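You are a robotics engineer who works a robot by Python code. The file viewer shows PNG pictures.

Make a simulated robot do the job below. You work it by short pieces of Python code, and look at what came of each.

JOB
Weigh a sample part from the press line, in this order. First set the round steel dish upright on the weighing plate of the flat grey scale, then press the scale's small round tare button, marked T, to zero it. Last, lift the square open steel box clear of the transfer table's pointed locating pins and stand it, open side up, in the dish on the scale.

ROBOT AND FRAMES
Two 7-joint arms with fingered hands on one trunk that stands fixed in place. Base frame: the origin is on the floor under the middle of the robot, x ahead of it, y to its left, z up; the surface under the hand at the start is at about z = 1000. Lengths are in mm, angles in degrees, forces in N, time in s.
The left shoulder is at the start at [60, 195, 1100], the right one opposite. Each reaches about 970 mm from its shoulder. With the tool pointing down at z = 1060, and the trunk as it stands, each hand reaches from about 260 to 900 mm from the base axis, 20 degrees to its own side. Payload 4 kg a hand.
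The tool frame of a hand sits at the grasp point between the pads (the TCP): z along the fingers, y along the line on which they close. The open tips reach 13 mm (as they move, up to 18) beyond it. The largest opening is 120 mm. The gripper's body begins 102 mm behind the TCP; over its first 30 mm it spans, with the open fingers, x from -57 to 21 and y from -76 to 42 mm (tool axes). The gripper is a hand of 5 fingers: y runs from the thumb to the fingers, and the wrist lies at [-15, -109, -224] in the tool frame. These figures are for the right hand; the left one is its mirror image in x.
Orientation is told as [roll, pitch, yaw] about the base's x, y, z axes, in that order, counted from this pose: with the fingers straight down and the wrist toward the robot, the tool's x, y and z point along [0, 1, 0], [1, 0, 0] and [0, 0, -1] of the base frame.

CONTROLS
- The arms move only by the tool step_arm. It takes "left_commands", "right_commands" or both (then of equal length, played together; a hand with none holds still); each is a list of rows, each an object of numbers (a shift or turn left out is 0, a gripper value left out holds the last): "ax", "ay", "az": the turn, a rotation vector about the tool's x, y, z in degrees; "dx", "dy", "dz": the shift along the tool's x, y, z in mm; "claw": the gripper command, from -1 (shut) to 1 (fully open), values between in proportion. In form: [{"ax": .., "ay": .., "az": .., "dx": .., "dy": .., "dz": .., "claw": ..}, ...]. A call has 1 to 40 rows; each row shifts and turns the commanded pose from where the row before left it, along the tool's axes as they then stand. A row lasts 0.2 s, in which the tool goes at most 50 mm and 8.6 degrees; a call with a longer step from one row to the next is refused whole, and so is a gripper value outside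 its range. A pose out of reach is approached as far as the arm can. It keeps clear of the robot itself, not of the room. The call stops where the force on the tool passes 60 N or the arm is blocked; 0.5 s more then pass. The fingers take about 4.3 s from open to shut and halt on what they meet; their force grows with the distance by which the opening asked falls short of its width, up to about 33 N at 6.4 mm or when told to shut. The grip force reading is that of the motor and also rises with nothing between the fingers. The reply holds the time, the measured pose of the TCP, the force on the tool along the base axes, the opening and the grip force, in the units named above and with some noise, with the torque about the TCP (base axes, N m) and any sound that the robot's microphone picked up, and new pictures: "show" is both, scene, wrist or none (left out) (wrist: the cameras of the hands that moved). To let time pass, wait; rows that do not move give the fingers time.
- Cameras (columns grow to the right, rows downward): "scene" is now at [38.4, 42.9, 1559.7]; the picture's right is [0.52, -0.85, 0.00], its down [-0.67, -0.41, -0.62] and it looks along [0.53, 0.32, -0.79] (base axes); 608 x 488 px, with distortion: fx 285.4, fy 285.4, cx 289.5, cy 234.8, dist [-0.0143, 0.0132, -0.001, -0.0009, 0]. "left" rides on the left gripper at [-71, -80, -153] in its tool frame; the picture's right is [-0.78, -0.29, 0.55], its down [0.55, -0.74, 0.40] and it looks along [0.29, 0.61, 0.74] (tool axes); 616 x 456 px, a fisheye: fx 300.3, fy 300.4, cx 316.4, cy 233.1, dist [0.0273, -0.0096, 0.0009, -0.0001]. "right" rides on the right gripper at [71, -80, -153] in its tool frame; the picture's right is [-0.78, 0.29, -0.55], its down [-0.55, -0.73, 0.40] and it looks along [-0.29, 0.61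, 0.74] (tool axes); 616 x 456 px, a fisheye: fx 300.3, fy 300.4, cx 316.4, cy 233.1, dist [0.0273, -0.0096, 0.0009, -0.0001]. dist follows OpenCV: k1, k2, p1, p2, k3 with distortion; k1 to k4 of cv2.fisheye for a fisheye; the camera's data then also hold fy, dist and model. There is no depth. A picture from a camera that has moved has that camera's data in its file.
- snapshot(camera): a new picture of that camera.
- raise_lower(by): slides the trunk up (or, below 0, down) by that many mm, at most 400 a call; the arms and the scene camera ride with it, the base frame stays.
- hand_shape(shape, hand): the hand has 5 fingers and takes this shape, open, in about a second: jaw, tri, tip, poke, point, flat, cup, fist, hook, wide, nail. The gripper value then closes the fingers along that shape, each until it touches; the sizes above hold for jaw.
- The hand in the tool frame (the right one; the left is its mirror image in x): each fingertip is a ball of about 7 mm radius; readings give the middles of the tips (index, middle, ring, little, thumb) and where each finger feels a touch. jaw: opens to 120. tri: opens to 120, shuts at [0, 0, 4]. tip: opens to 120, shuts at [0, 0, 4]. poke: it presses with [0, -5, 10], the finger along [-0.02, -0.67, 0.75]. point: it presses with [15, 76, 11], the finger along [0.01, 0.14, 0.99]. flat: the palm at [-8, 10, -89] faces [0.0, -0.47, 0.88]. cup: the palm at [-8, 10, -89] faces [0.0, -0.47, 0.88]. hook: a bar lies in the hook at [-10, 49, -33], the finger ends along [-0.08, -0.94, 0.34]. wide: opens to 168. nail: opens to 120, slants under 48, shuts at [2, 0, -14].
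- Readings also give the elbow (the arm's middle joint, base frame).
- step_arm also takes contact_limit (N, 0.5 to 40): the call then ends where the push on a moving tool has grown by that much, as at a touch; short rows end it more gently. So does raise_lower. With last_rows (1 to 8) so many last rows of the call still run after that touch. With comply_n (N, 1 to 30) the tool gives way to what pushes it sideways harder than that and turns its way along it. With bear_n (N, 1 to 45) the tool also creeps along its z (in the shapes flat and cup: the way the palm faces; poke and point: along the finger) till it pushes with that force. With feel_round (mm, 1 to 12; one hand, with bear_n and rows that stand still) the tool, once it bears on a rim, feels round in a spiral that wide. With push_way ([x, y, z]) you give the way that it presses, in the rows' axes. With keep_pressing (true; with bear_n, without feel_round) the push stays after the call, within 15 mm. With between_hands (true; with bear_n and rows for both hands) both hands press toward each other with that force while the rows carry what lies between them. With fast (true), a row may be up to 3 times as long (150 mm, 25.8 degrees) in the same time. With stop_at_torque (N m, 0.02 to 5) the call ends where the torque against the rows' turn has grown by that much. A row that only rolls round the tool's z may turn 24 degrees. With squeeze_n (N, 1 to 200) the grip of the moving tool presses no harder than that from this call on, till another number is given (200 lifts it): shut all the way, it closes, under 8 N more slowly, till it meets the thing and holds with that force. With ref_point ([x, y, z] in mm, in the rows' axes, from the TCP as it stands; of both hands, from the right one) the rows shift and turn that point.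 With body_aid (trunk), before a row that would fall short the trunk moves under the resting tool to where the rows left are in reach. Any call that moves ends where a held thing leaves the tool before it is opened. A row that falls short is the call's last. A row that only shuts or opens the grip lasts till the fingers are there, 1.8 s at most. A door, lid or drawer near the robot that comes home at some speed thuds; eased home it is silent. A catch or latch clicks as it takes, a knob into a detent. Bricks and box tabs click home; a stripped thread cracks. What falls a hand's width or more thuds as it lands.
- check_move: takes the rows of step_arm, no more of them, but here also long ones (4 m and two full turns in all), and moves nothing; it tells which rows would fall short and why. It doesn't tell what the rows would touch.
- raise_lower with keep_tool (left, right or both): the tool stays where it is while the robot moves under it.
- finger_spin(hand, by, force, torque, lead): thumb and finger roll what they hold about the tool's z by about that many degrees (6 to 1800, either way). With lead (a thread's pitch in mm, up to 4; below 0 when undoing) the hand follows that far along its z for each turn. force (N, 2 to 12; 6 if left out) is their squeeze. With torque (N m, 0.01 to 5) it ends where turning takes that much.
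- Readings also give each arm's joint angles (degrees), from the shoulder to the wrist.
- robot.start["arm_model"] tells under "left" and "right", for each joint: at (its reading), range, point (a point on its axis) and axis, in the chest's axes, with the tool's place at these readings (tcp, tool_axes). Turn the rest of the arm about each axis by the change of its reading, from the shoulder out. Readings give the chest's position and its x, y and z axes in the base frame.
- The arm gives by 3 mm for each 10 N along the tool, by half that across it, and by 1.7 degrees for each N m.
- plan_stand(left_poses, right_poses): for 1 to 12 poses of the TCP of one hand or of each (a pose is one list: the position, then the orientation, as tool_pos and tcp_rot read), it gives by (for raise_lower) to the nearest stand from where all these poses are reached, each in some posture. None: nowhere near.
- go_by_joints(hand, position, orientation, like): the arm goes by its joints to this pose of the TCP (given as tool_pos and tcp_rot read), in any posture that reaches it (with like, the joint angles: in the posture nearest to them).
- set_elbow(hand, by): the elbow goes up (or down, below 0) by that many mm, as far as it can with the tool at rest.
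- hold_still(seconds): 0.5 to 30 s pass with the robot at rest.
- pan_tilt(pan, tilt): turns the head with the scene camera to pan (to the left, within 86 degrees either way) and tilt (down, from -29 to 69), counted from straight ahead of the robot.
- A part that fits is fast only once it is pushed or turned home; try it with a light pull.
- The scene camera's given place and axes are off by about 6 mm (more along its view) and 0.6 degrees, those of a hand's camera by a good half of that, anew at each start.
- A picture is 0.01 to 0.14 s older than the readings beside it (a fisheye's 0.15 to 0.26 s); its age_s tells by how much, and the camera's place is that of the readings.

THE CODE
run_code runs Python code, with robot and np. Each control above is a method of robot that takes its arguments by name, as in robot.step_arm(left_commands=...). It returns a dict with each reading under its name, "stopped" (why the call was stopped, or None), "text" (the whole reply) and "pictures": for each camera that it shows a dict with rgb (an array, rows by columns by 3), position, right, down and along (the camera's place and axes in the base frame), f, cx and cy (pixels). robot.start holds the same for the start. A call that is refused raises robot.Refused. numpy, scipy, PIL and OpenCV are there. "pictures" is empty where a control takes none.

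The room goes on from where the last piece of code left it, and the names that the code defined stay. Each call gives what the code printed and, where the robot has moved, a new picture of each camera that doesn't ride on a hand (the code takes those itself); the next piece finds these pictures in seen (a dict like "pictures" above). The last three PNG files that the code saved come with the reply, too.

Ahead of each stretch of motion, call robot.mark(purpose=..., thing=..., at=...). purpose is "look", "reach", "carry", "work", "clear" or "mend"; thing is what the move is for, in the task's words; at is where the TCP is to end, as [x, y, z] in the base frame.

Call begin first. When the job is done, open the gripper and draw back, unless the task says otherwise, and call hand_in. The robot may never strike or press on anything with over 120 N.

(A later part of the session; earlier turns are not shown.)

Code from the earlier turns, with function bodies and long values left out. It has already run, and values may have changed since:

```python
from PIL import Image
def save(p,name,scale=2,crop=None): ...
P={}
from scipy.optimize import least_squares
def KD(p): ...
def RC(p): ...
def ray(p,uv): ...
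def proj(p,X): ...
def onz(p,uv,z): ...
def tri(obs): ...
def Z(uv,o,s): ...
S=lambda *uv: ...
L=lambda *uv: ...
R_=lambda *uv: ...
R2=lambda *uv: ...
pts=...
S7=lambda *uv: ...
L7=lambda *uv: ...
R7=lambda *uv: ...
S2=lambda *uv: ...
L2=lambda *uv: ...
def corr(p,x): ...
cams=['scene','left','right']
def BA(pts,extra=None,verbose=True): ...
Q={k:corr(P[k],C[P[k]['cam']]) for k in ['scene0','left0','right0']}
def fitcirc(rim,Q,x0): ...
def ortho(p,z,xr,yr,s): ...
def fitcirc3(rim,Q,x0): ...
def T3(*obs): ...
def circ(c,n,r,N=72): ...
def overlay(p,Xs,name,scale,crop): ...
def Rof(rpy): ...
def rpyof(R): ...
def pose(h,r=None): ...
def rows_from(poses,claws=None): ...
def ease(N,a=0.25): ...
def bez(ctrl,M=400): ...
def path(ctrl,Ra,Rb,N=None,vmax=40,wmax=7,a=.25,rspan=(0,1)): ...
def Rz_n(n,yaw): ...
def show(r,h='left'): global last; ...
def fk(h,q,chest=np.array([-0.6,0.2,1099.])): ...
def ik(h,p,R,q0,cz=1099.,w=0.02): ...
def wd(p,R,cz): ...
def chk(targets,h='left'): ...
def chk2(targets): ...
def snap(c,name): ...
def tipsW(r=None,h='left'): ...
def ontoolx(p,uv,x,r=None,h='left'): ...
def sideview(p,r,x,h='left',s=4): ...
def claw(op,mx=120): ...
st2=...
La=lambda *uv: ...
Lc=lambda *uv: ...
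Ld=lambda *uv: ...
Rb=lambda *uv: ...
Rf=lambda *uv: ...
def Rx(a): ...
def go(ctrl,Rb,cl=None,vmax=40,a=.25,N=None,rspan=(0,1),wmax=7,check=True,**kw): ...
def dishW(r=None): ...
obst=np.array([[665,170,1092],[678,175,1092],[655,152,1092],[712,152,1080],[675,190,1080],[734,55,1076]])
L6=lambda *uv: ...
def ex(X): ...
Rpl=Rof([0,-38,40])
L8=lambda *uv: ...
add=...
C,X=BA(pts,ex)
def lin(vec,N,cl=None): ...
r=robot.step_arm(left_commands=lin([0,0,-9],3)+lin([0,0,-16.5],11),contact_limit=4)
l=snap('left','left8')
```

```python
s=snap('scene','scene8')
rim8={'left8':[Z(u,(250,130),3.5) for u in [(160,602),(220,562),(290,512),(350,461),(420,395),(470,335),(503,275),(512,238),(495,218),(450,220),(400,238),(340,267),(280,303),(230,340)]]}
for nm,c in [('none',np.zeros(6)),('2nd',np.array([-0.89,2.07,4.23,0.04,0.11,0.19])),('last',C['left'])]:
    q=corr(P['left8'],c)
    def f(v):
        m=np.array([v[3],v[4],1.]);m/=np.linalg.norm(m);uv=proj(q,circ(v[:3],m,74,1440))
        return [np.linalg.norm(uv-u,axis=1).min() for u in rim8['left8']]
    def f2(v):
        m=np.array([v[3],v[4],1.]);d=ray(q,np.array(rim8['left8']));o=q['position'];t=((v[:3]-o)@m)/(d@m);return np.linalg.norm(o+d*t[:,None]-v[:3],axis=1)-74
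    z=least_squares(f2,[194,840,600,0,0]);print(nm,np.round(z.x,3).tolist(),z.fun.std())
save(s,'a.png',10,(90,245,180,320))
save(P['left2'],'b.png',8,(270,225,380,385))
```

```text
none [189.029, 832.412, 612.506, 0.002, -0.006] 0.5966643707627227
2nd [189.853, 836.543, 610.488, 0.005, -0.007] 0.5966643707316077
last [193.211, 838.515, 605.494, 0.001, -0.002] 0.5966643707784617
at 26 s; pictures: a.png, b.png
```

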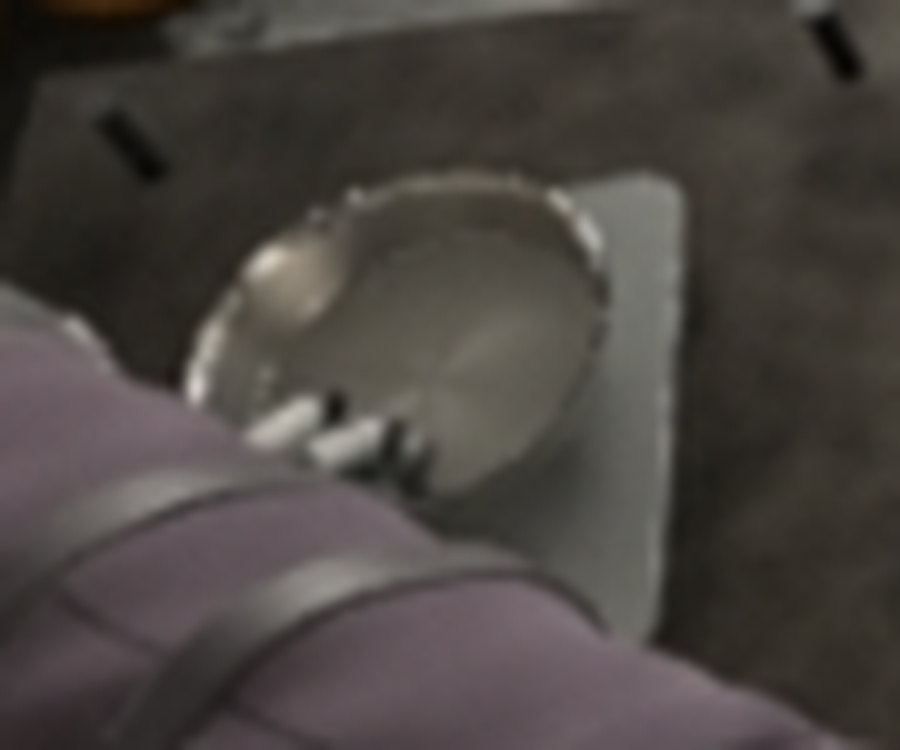

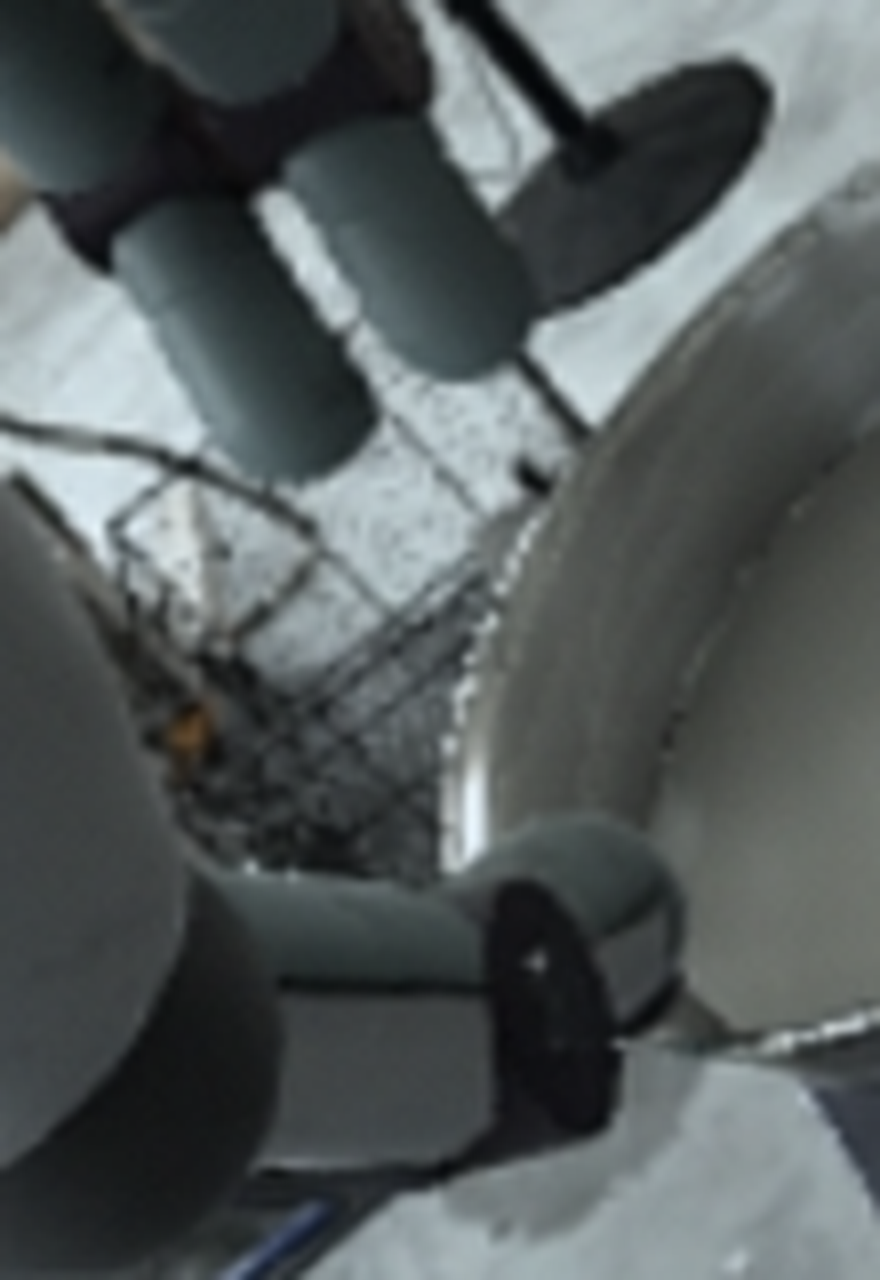

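```python
robot.mark(purpose="clear",thing="round steel dish",at=[140,786,630])
p,R=pose('left')
out=-np.array([np.cos(np.radians(43)),np.sin(np.radians(43)),0])
Rpk=Rof([0,-28,40])
PL=path([p,p+out*6+[0,0,6],p+out*7+[0,0,48],[154,727,652]],R,Rpk,vmax=16,a=.35,rspan=(.3,1))
rows=[dict(claw=claw(22))]+rows_from(PL,[claw(32)]*(len(PL)-1))
t=robot.check_move(left_commands=rows)['text'];print(len(rows),t)
if t.startswith('every row'):
    r=robot.step_arm(left_commands=rows);show(r);st9=r
    l=snap('left','left9');save(l,'a.png',3.5,(250,130,616,456))
    if r['stopped'] is None:
        robot.mark(purpose="reach",thing="tare button",at=[154,726,590])
        r=robot.hand_shape(shape='poke',hand='left');show(r);st10=r
        l=snap('left','left10');overlay(l,[tipsW()],'b.png',2,(0,0,616,456))
```

```text
11 every row is in reach
left fingertips at the last pose, as now bent (base frame): [[165.0, 726.0, 651.0], [152.0, 737.0, 650.0], [107.0, 719.0, 719.0], [95.0, 727.0, 724.0], [152.0, 724.0, 647.0]]
stopped None
t 29.2
left_tool_pos [154.6, 727.3, 653.4]
left_tcp_rot [0.2, -27.9, 40.0]
left_contact_force [-1.0, 0.0, -1.0]
left_ft_torque [0.01, 0.0, 0.0]
left_opening 30.9
left_grip_force 0.1
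left_shape tri
left_fingertips [[-9.6, 23.4, 5.3], [9.2, 22.7, 4.3], [24.5, -10.6, -65.5], [37.0, -9.5, -72.4], [-0.1, -24.3, 4.2]]
left_joint angles [84.2, 57.7, -22.8, 90.5, 124.2, 73.5, -156.5]
left_elbow [81.2, 545.2, 1137.8]
left joints allow a turn about the tool's z of [50.0, -60.0]
chest position [0.8, 1.3, 1099.4]
stopped None
t 30.8
left_tool_pos [154.4, 727.2, 653.5]
left_tcp_rot [0.2, -27.8, 40.0]
left_contact_force [-0.3, -0.2, 0.2]
left_ft_torque [0.02, 0.01, 0.01]
left_opening 0.0
left_grip_force 0.2
left_shape poke
left_fingertips [[0.7, 5.5, 6.9], [9.6, -6.6, -50.6], [23.4, -10.4, -60.8], [37.7, -10.6, -66.2], [-9.5, 8.5, -44.8]]
left_joint angles [84.2, 57.7, -22.8, 90.6, 124.2, 73.5, -156.4]
left_elbow [81.2, 545.2, 1137.8]
chest position [0.7, 1.3, 1099.4]
at 31 s; pictures: scene, a.png, b.png
```

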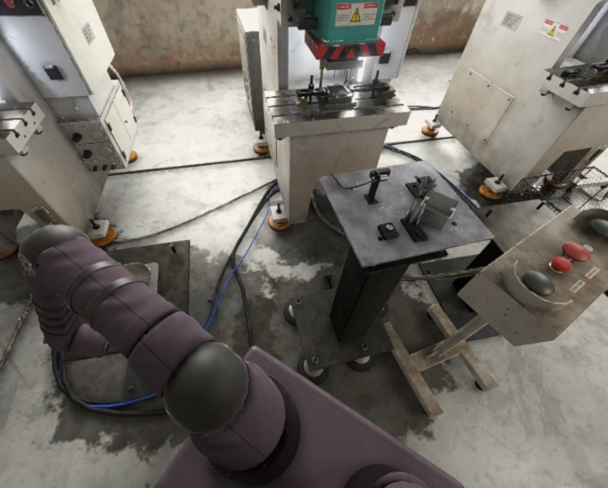

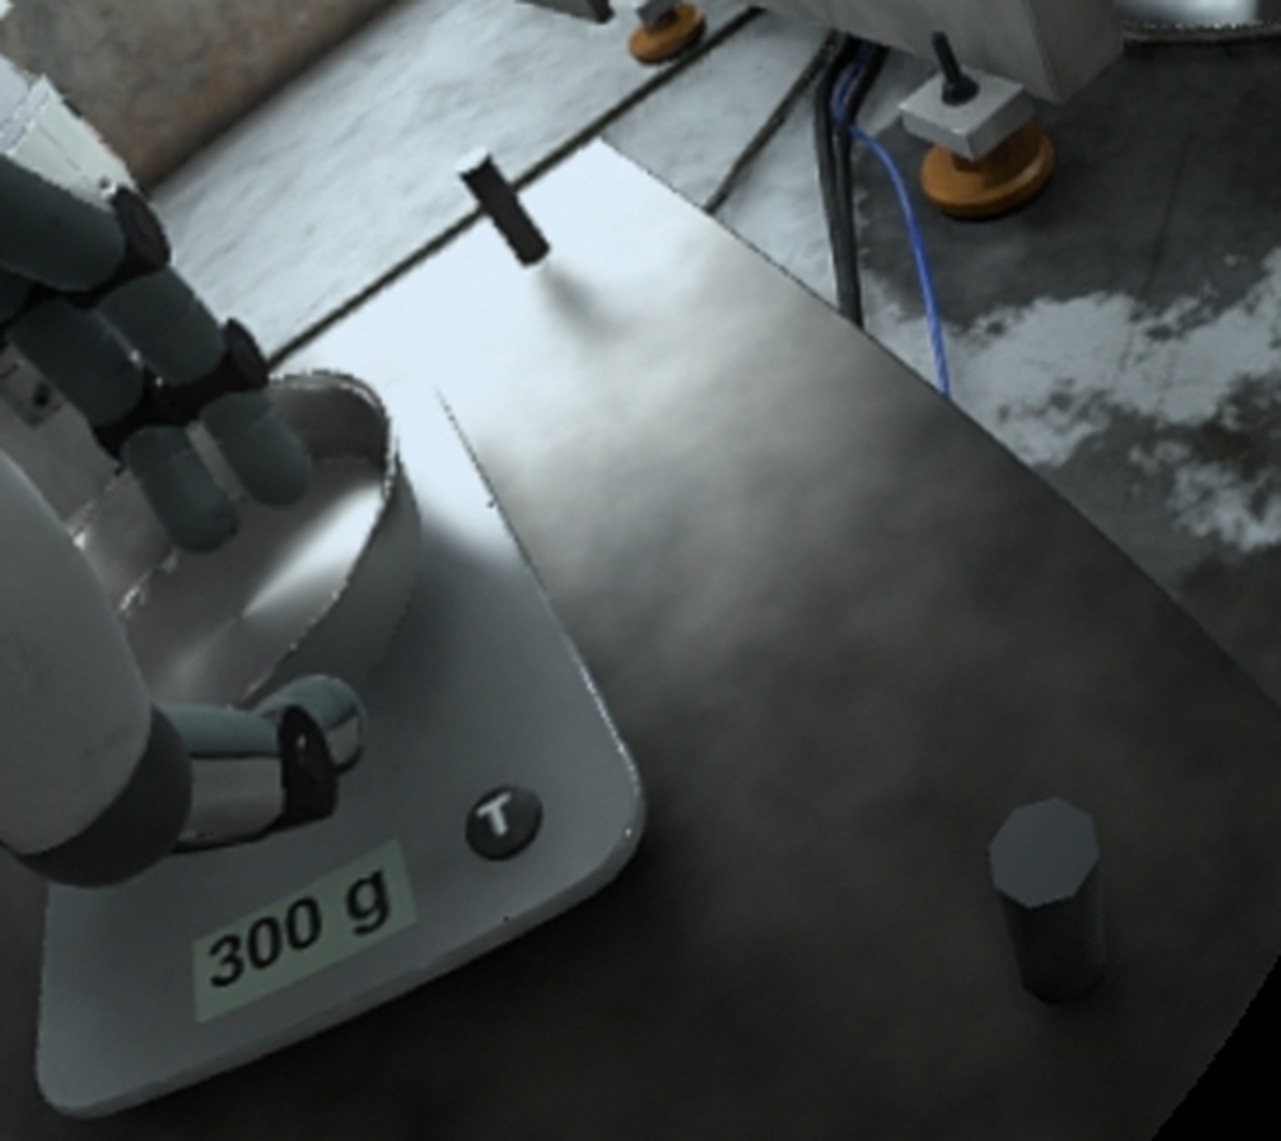

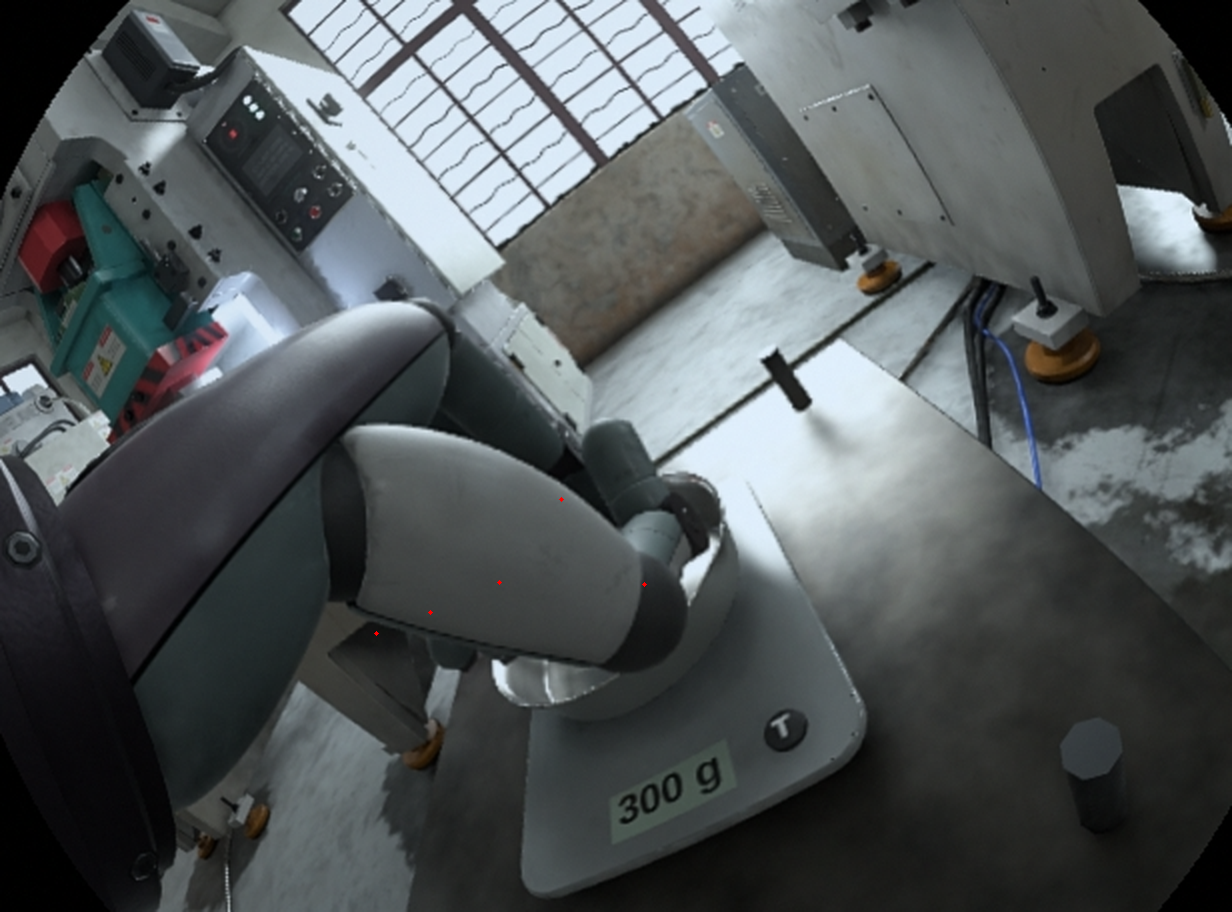

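```python
LL=lambda nm,*uv:(P[nm],Z(uv,(250,130),3.5))
for nm,add in {'left8':{'T':(671,660),'disp_fr':(517,722),'disp_nr':(551,820),'disp_fl':(207,888),'zero':(311,879),'peg2':(594,72)},
 'left9':{'T':(498,817),'disp_fr':(398,838),'disp_nr':(416,920),'disp_fl':(192,941),'peg2':(472,161),'stand_fr':(599,139),'peg_top':(1044,852),'foot_top':(939,36)}}.items():
    for k in add:
        if k!='zero': pts[k]=pts[k]+[LL(nm,*add[k])]
pts['zero']=pts['zero'][:2]
tipobs=[(P['left2'],tipsW(st2)[i],Z(u,(270,225),8)) for i,u in [(0,(455,300)),(1,(297,402)),(4,(595,905))]]
def BA2(pts,verbose=True):
    from scipy.sparse import lil_matrix
    ks=list(pts);X0=np.array([T3(*pts[k])[0] for k in ks]);ims=sorted({p['name'] for k in ks for p,_ in pts[k]})
    ob={i:([j for j,k in enumerate(ks) for p,u in pts[k] if p['name']==i],np.array([u for k in ks for p,u in pts[k] if p['name']==i])) for i in ims}
    ni=len(ims)
    def un(v): return {c:v[6*i:6*i+6] for i,c in enumerate(cams)},v[18:18+6*ni].reshape(-1,6),v[18+6*ni:].reshape(-1,3)
    def f(v):
        C,E,X=un(v);r=[]
        for i,e in zip(ims,E): r+=[((proj(corr(P[i],C[P[i]['cam']]+e),X[ob[i][0]])-ob[i][1])/.6).ravel(),e/np.array([.8,.8,.8,.15,.15,.15])]
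        r+=[C['scene']/np.array([4,4,7,.5,.5,.5]),C['left']/np.array([2.5,2.5,3.5,.35,.35,.35]),C['right']/np.array([2.5,2.5,3.5,.35,.35,.35]),ex(dict(zip(ks,X)))]
        for p,x,u in tipobs: r+=[(proj(corr(p,C['left']),x)-u)/2.]
        return np.concatenate(r)
    s=least_squares(f,np.r_[np.zeros(18+6*ni),X0.ravel()],loss='soft_l1',f_scale=1.5,x_scale='jac')
    C,E,X=un(s.x)
    for c in cams: print(c,np.round(C[c],2).tolist())
    for i,e in zip(ims,E): print(i,np.round(e,2).tolist())
    print('tips',[np.round(proj(corr(p,C['left']),x)-u,1) for p,x,u in tipobs])
    return C,dict(zip(ks,X))
C,X=BA2(pts)
for k in P: Q[k]=corr(P[k],C[P[k]['cam']])
for k in ['T','disp_fr','disp_nr','disp_fl','peg_top','hole1','hole2','box_A','box_B','box_C','box_D','pin1','pin2','pin3','pin4']: print(k,X[k])
print('T from left only',T3(*pts['T'][2:]))
zs=X['disp_fr'][2]
Image.fromarray(np.hstack([ortho(Q[k],zs+1,(130,180),(700,752),8) for k in ['left6','left7','left9']])).save('a.png')
print(tipsW(st10))
```

```text
scene [-4.41, -5.13, 11.99, 0.51, 0.27, -0.62]
left [-0.77, 2.15, 5.56, 0.05, 0.2, -0.31]
right [3.26, 1.77, 4.77, 0.07, 0.08, 0.01]
left0 [0.59, 0.3, -0.24, -0.0, 0.16, 0.08]
left2 [-0.03, -0.09, 0.18, -0.01, -0.03, -0.08]
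left6 [-0.84, -0.09, 0.37, 0.07, -0.07, 0.04]
left7 [-0.02, -0.35, 0.29, -0.02, 0.05, 0.11]
left8 [-0.05, 0.19, -1.06, 0.0, 0.01, -0.02]
left9 [0.43, -0.06, 0.6, 0.01, -0.03, -0.29]
right0 [-0.31, 0.43, 0.12, 0.03, 0.02, -0.11]
right2 [0.63, -0.25, 0.06, -0.02, -0.0, 0.11]
scene0 [-0.14, -0.16, 0.1, 0.04, 0.02, -0.04]
tips [array([ 0.8, -1.3]), array([-0.4,  0.9]), array([-1.1,  1.6])]
T [155.1 726.3 569.8]
disp_fr [145.5 752.4 566.5]
disp_nr [128.5 735.3 567. ]
disp_fl [102.6 795.1 567. ]
peg_top [151.2 608.5 600.7]
hole1 [ 535.3   87.3 1001.1]
hole2 [ 666.8  224.2 1000.9]
box_A [ 717.3   29.7 1050.6]
box_B [ 712.5  -40.7 1051. ]
box_C [ 641.8  -34.9 1050.6]
box_D [ 647.2   35.9 1050.7]
pin1 [ 623.    51.7 1077.4]
pin2 [ 623.4   30.4 1076.9]
pin3 [ 734.7   53.9 1076.2]
pin4 [ 734.7   32.9 1077.3]
T from left only (array([153.5, 724.5, 572.2]), [array([-0.5,  0.7]), array([-0.3, -1. ]), array([0.9, 0.2]), array([ 0. , -0.1])])
[[160.1 732.9 650. ]
 [125.8 715.5 695.2]
 [110.7 720.8 702.5]
 [ 99.4 730.  707.2]
 [150.4 711.2 697.1]]
at 31 s; pictures: a.png
```

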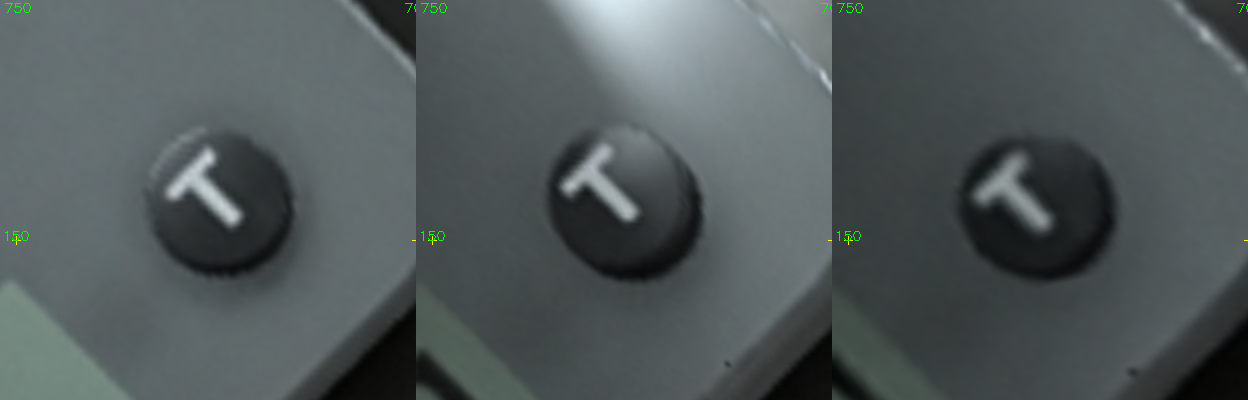

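```python
Tb=np.array([154,724.5,571.])
p,R=pose('left');tip=tipsW()[0]
tgt=p+(Tb+[0.8,0.7,7+10]-tip)
robot.mark(purpose="reach",thing="tare button",at=[float(x) for x in tgt])
r=go([tgt],R,vmax=18,a=.35)
tip=tipsW()[0];print('tip',tip)
if r['stopped'] is None and np.linalg.norm(tip[:2]-Tb[:2])<8:
    p,R=pose('left');d=Tb-tip
    robot.mark(purpose="work",thing="tare button",at=[float(p[0]+d[0]),float(p[1]+d[1]),float(p[2]-12)])
    r=robot.step_arm(left_commands=lin([d[0],d[1],-5],2)+lin([0,0,-15],10)+lin([0,0,24],3),contact_limit=5,last_rows=3);show(r);st11=r
    print([l_ for l_ in r['text'].split('\n') if not l_.startswith(('left','right'))])
    l=snap('left','left11');save(l,'a.png',3.5,(250,130,616,456))
```

```text
rows 6
stopped None
t 32.5
left_tool_pos [149.9, 718.9, 591.5]
left_tcp_rot [0.1, -27.9, 40.0]
left_contact_force [0.4, 0.4, -0.7]
left_ft_torque [-0.01, -0.03, -0.01]
left_opening 0.0
left_grip_force 0.1
left_shape poke
left_fingertips [[0.1, -0.3, 5.2], [8.8, -7.1, -55.9], [23.4, -9.5, -65.9], [37.0, -11.1, -72.8], [-7.1, 4.1, -46.3]]
left_joint angles [86.0, 67.2, -21.7, 83.0, 126.8, 74.3, -158.2]
left_elbow [67.8, 548.4, 1081.1]
left joints allow a turn about the tool's z of [50.0, -60.0]
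chest position [0.7, 1.3, 1099.4]
tip [151.5 720.4 586.8]
stopped None
t 36.0
left_tool_pos [152.8, 721.8, 604.6]
left_tcp_rot [0.2, -27.8, 40.0]
left_contact_force [-0.1, -0.1, -0.3]
left_ft_torque [0.02, 0.01, 0.02]
left_opening 0.0
left_grip_force 0.1
left_shape poke
left_fingertips [[0.1, -0.3, 5.2], [8.0, -6.9, -55.8], [23.4, -9.5, -65.9], [37.0, -11.1, -72.8], [-7.1, 4.1, -46.3]]
left_joint angles [85.5, 65.2, -21.8, 84.2, 126.3, 73.8, -157.7]
left_elbow [74.7, 551.6, 1093.9]
left joints allow a turn about the tool's z of [50.0, -60.0]
chest position [0.7, 1.3, 1099.3]
['t: 36.0', 'a touch in row 9; it went on from row 13', 'trunk travel left (down, up): [-522.0, 68.0]', 'chest position: [0.7, 1.3, 1099.3]', 'chest axes: [[1.0, 0.0, -0.0005], [0.0, 1.0, -0.0011], [0.0005, 0.0011, 1.0]]', 'head pan, tilt: [31.6, 51.7]', 'heard: click']
at 36 s; pictures: scene, a.png
```

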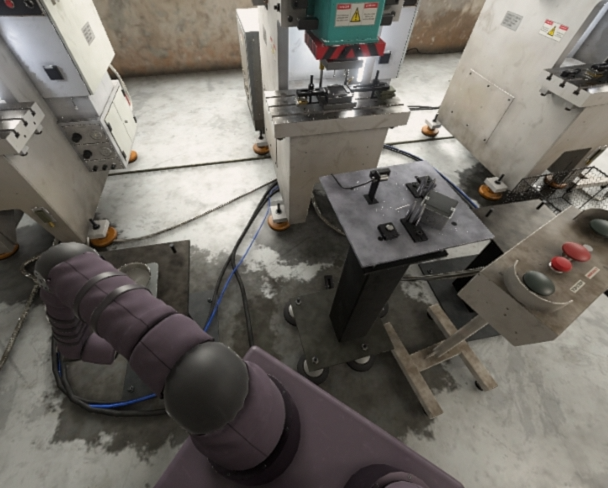

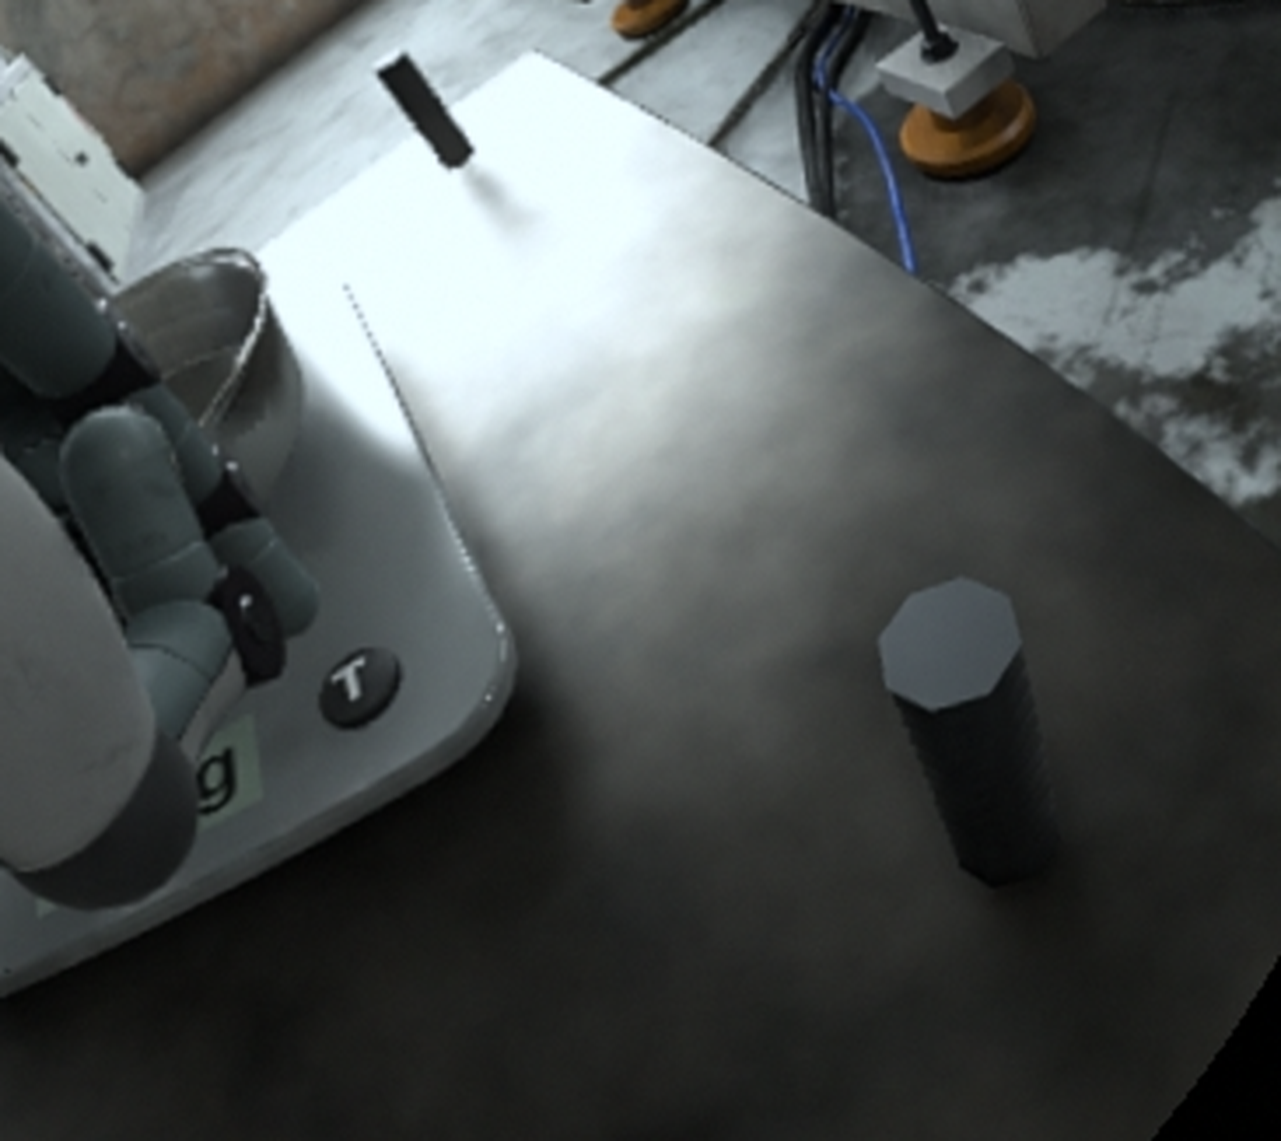

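```python
robot.mark(purpose="clear",thing="tare button",at=[160,722,700])
r=go([[153,722,660],[160,722,700]],Rof([0,-24,36]),vmax=30,a=.35);st12=r
l=snap('left','left12');save(l,'a.png',2,(0,0,616,456))
```

```text
rows 5
stopped None
t 37.5
left_tool_pos [157.6, 722.2, 700.7]
left_tcp_rot [-0.1, -24.1, 36.3]
left_contact_force [-0.2, 0.5, -0.2]
left_ft_torque [0.02, 0.02, -0.01]
left_opening 0.0
left_grip_force 0.1
left_shape poke
left_fingertips [[0.1, -0.3, 5.2], [8.0, -6.9, -55.8], [23.4, -9.5, -65.9], [37.0, -11.1, -72.8], [-7.1, 4.1, -46.3]]
left_joint angles [80.7, 49.4, -25.8, 94.6, 116.8, 70.0, -151.7]
left_elbow [90.8, 533.9, 1192.5]
left joints allow a turn about the tool's z of [270.0, -70.0]
chest position [0.8, 1.3, 1099.3]
at 38 s; pictures: scene, a.png
```

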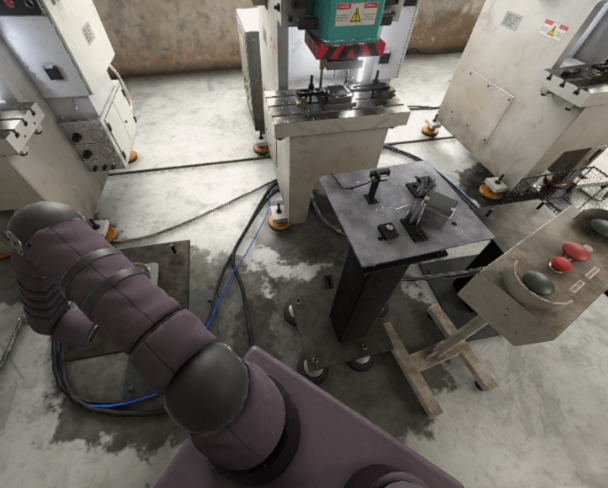

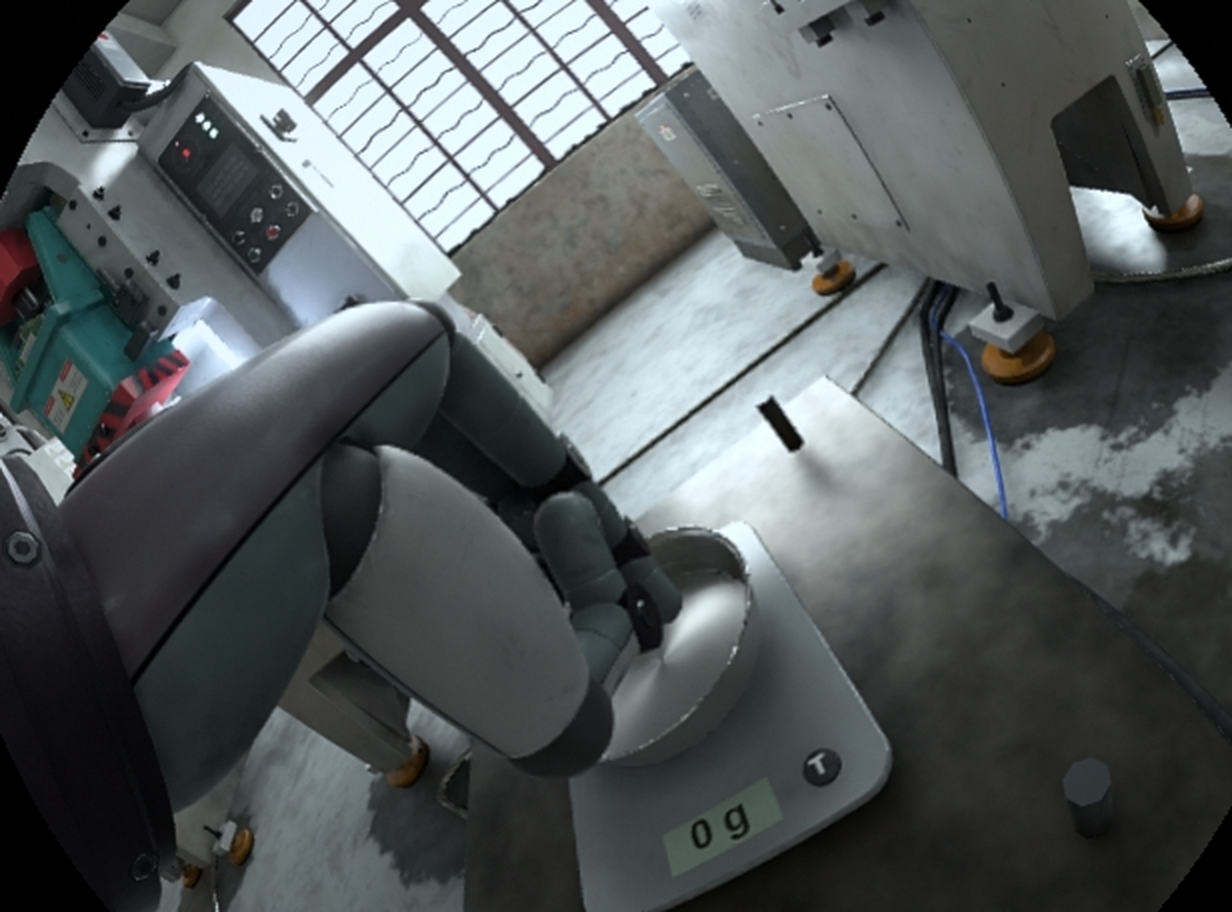

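```python
bc=np.mean([X[k] for k in ['box_A','box_B','box_C','box_D']],0);print(bc)
Rbx=Rof([0,0,-94.5])
robot.mark(purpose="reach",thing="square open steel box",at=[float(bc[0]),float(bc[1]),1036])
r=robot.hand_shape(shape='tri',hand='left');last=r
p,R=pose('left')
ctrl=[[230,690,960],[500,420,1200],[650,80,1165],[bc[0],bc[1],1112]]
PL=path([p]+ctrl,R,Rbx,vmax=46,a=.2)
print(len(PL),[round(wd(a,b,1099)) for a,b in PL])
hp=np.array([[0,-68,2],[0,-58,4],[0,68,4],[0,-45,-60],[-71,-80,-153]])
mins=[np.linalg.norm((hp@b.T+a)[:,None]-np.r_[obst,[X['pin1'],X['pin2']]][None],axis=2).min() for a,b in PL];print(np.array(mins[-14:]))
if min(mins)>35:
    r=go(ctrl,Rbx,cl=claw(100),vmax=46,a=.2)
    if r:
        st13=r;l=snap('left','left13');q=snap('right','right13');s=snap('scene','scene13')
        Xs=[[X[k] for k in ['box_A','box_B','box_C','box_D','pin1','pin2','pin3','pin4','ear1','ear2','hex','screw','hole1']],tipsW(),tipsW()[[0,1,4]]-[0,0,76]]
        overlay(l,Xs,'a.png',3.5,(250,130,616,456));overlay(q,Xs,'b.png',6,(80,20,280,220));save(s,'c.png',8,(85,245,185,335))
```

```text
[ 679.7   -2.5 1050.7]
33 [494, 490, 487, 481, 474, 466, 458, 450, 446, 443, 443, 445, 448, 454, 461, 470, 481, 493, 505, 519, 532, 545, 558, 572, 587, 605, 626, 644, 660, 673, 682, 687, 691]
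[220.  186.  152.4 123.3 101.2  92.   96.4  69.4  55.   55.8  67.2  69.3  65.1  59.2]
rows 32
stopped None
t 46.2
left_tool_pos [679.1, -2.8, 1111.2]
left_tcp_rot [0.0, -0.1, -94.9]
left_contact_force [0.5, -0.6, 0.2]
left_ft_torque [0.0, 0.05, 0.01]
left_opening 97.6
left_grip_force 0.2
left_shape tri
left_fingertips [[-7.6, 56.2, 3.4], [8.7, 56.7, 5.7], [23.4, -9.5, -65.9], [36.9, -10.0, -73.6], [0.0, -58.5, 4.4]]
left_joint angles [-9.7, 51.9, 26.5, 44.0, -4.1, 82.2, -68.0]
left_elbow [351.8, 195.7, 1304.6]
left joints allow a turn about the tool's z of [10.0, -180.0]
chest position [2.1, -0.8, 1099.2]
at 46 s; pictures: scene, a.png, b.png, c.png
```

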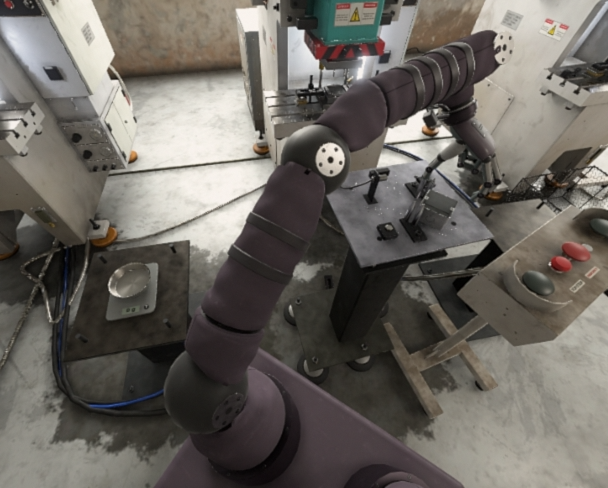

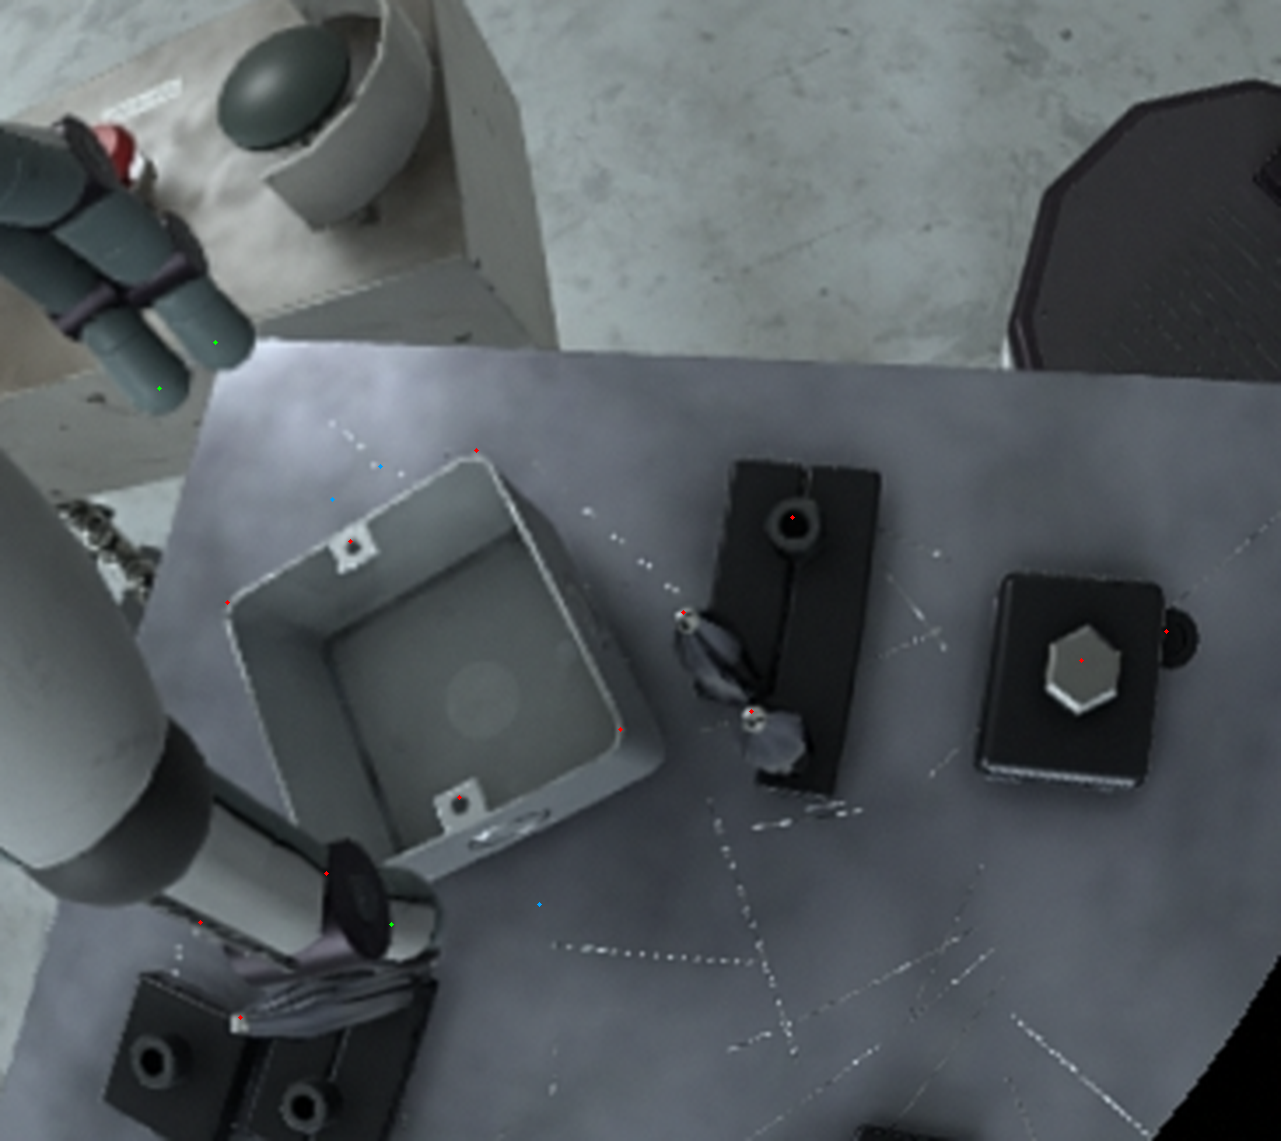

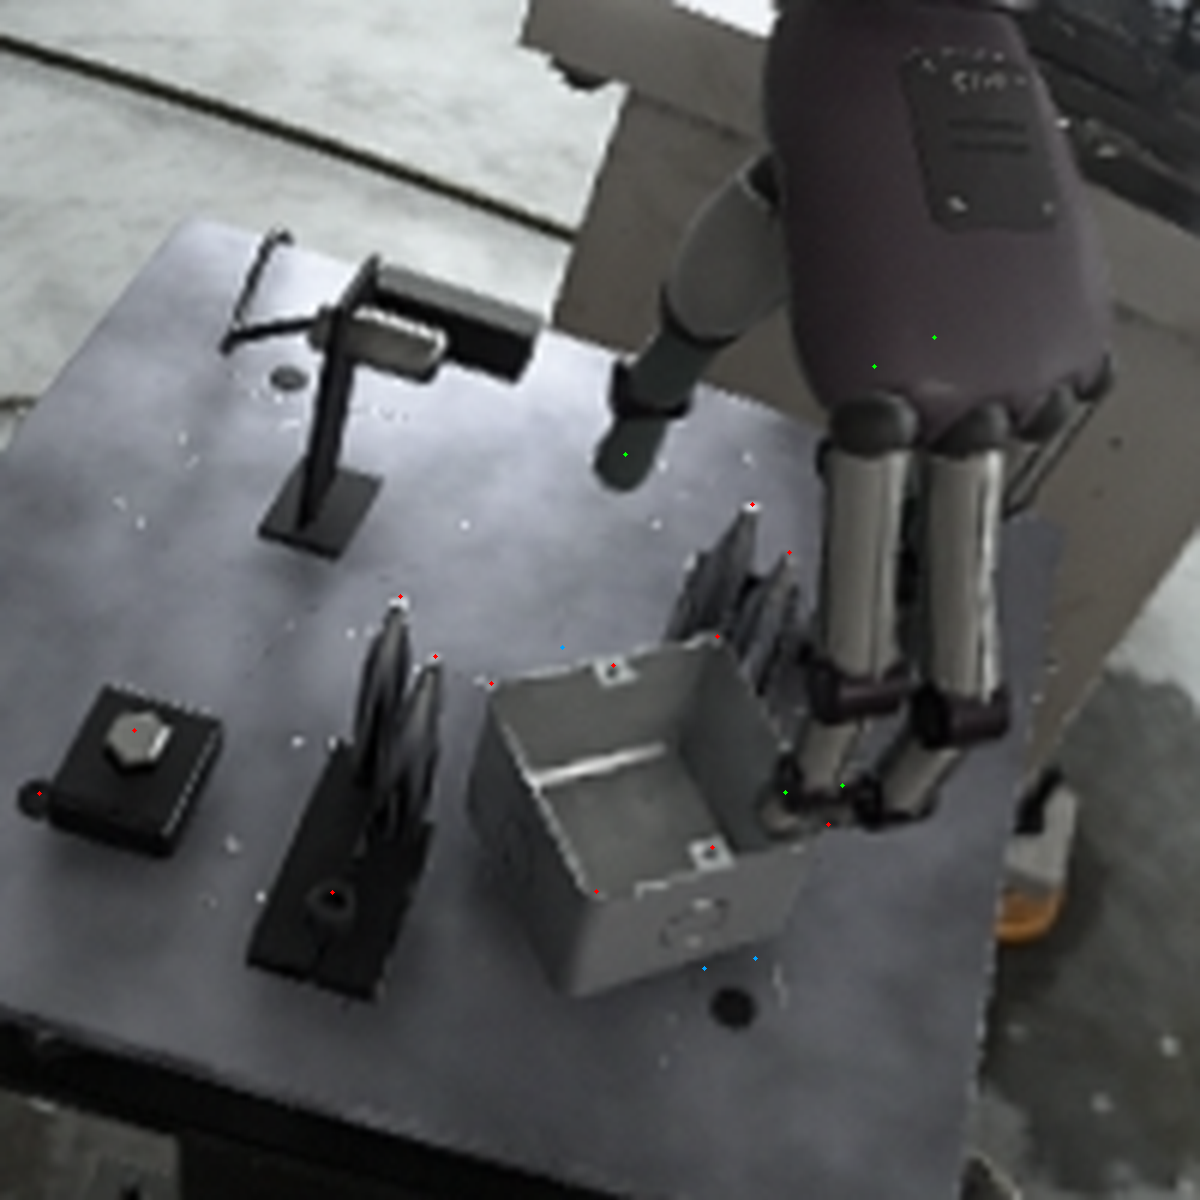

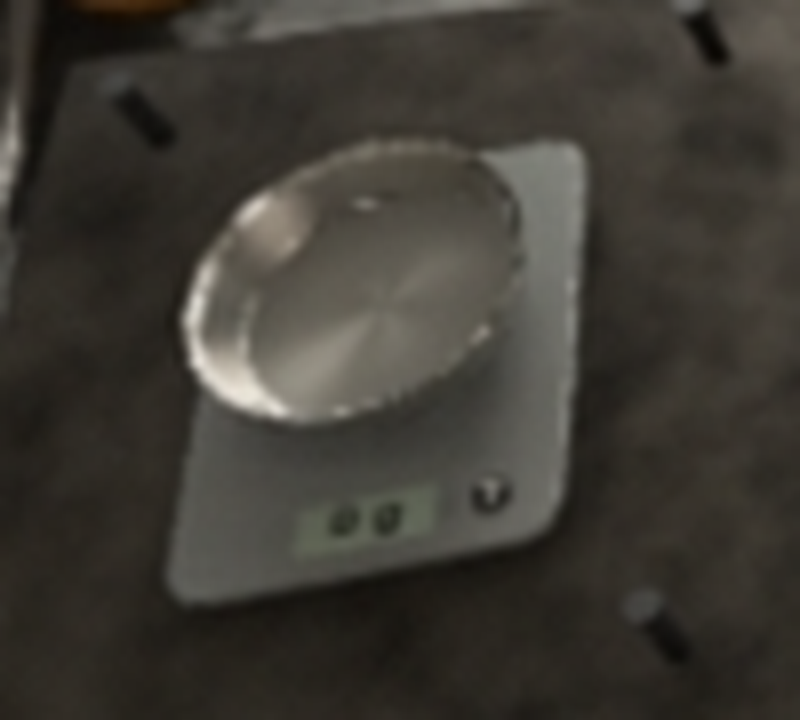

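```python
e=onz(Q['left13'],np.array([Z(u,(250,130),3.5) for u in [(353,547),(460,804)]]),1050);print(e,e.mean(0))
g=np.r_[e.mean(0)[:2],1035]
r=go([g],Rbx,cl=claw(92),vmax=20,a=.35)
if r and r['stopped'] is None:
    r=robot.step_arm(left_commands=[dict(claw=-1)]*3,squeeze_n=20);show(r);st14=r
    l=snap('left','left14');q=snap('right','right14')
    Xs=[[X[k] for k in ['box_A','box_B','box_C','box_D','ear1','ear2']],tipsW()]
    overlay(l,Xs,'a.png',3.5,(250,130,616,456));overlay(q,Xs,'b.png',6,(80,20,280,220))
```

```text
[[ 678.   -33.7 1050. ]
 [ 683.5   31.1 1050. ]] [ 680.8   -1.3 1050. ]
rows 6
stopped None
t 48.0
left_tool_pos [679.7, -2.8, 1035.8]
left_tcp_rot [-0.1, 0.0, -94.3]
left_contact_force [0.6, 0.5, -0.1]
left_ft_torque [-0.01, -0.02, 0.0]
left_opening 92.1
left_grip_force 0.1
left_shape tri
left_fingertips [[-9.1, 53.0, 5.3], [9.0, 53.0, 5.6], [23.4, -9.5, -65.9], [37.1, -11.0, -73.9], [0.7, -53.9, 4.0]]
left_joint angles [-6.3, 52.4, 24.7, 54.6, -2.8, 71.8, -71.6]
left_elbow [355.7, 210.5, 1293.9]
left joints allow a turn about the tool's z of [20.0, -190.0]
chest position [2.1, -0.8, 1099.2]
stopped None
t 50.2
left_tool_pos [679.7, -2.7, 1035.6]
left_tcp_rot [-0.1, 0.1, -94.4]
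left_contact_force [0.1, 0.8, 0.1]
left_mean force [0.02, 0.18, 0.0]
left_ft_torque [0.06, -0.01, 0.02]
left_opening 69.4
left_grip_force 19.8
left_shape tri
left_fingertips [[-9.2, 42.1, 5.0], [8.0, 42.5, 3.8], [24.2, -7.4, -77.3], [38.0, -8.3, -83.6], [-1.4, -41.8, 4.3]]
left_touch [[-8.8, 38.2, 4.8], [9.1, 38.3, 3.7], None, None, [-1.1, -36.8, 4.2]]
left_joint angles [-6.3, 52.4, 24.7, 54.7, -2.9, 71.8, -71.6]
left_elbow [355.7, 210.5, 1293.9]
left joints allow a turn about the tool's z of [20.0, -190.0]
chest position [2.2, -0.8, 1099.2]
at 50 s; pictures: scene, a.png, b.png
```

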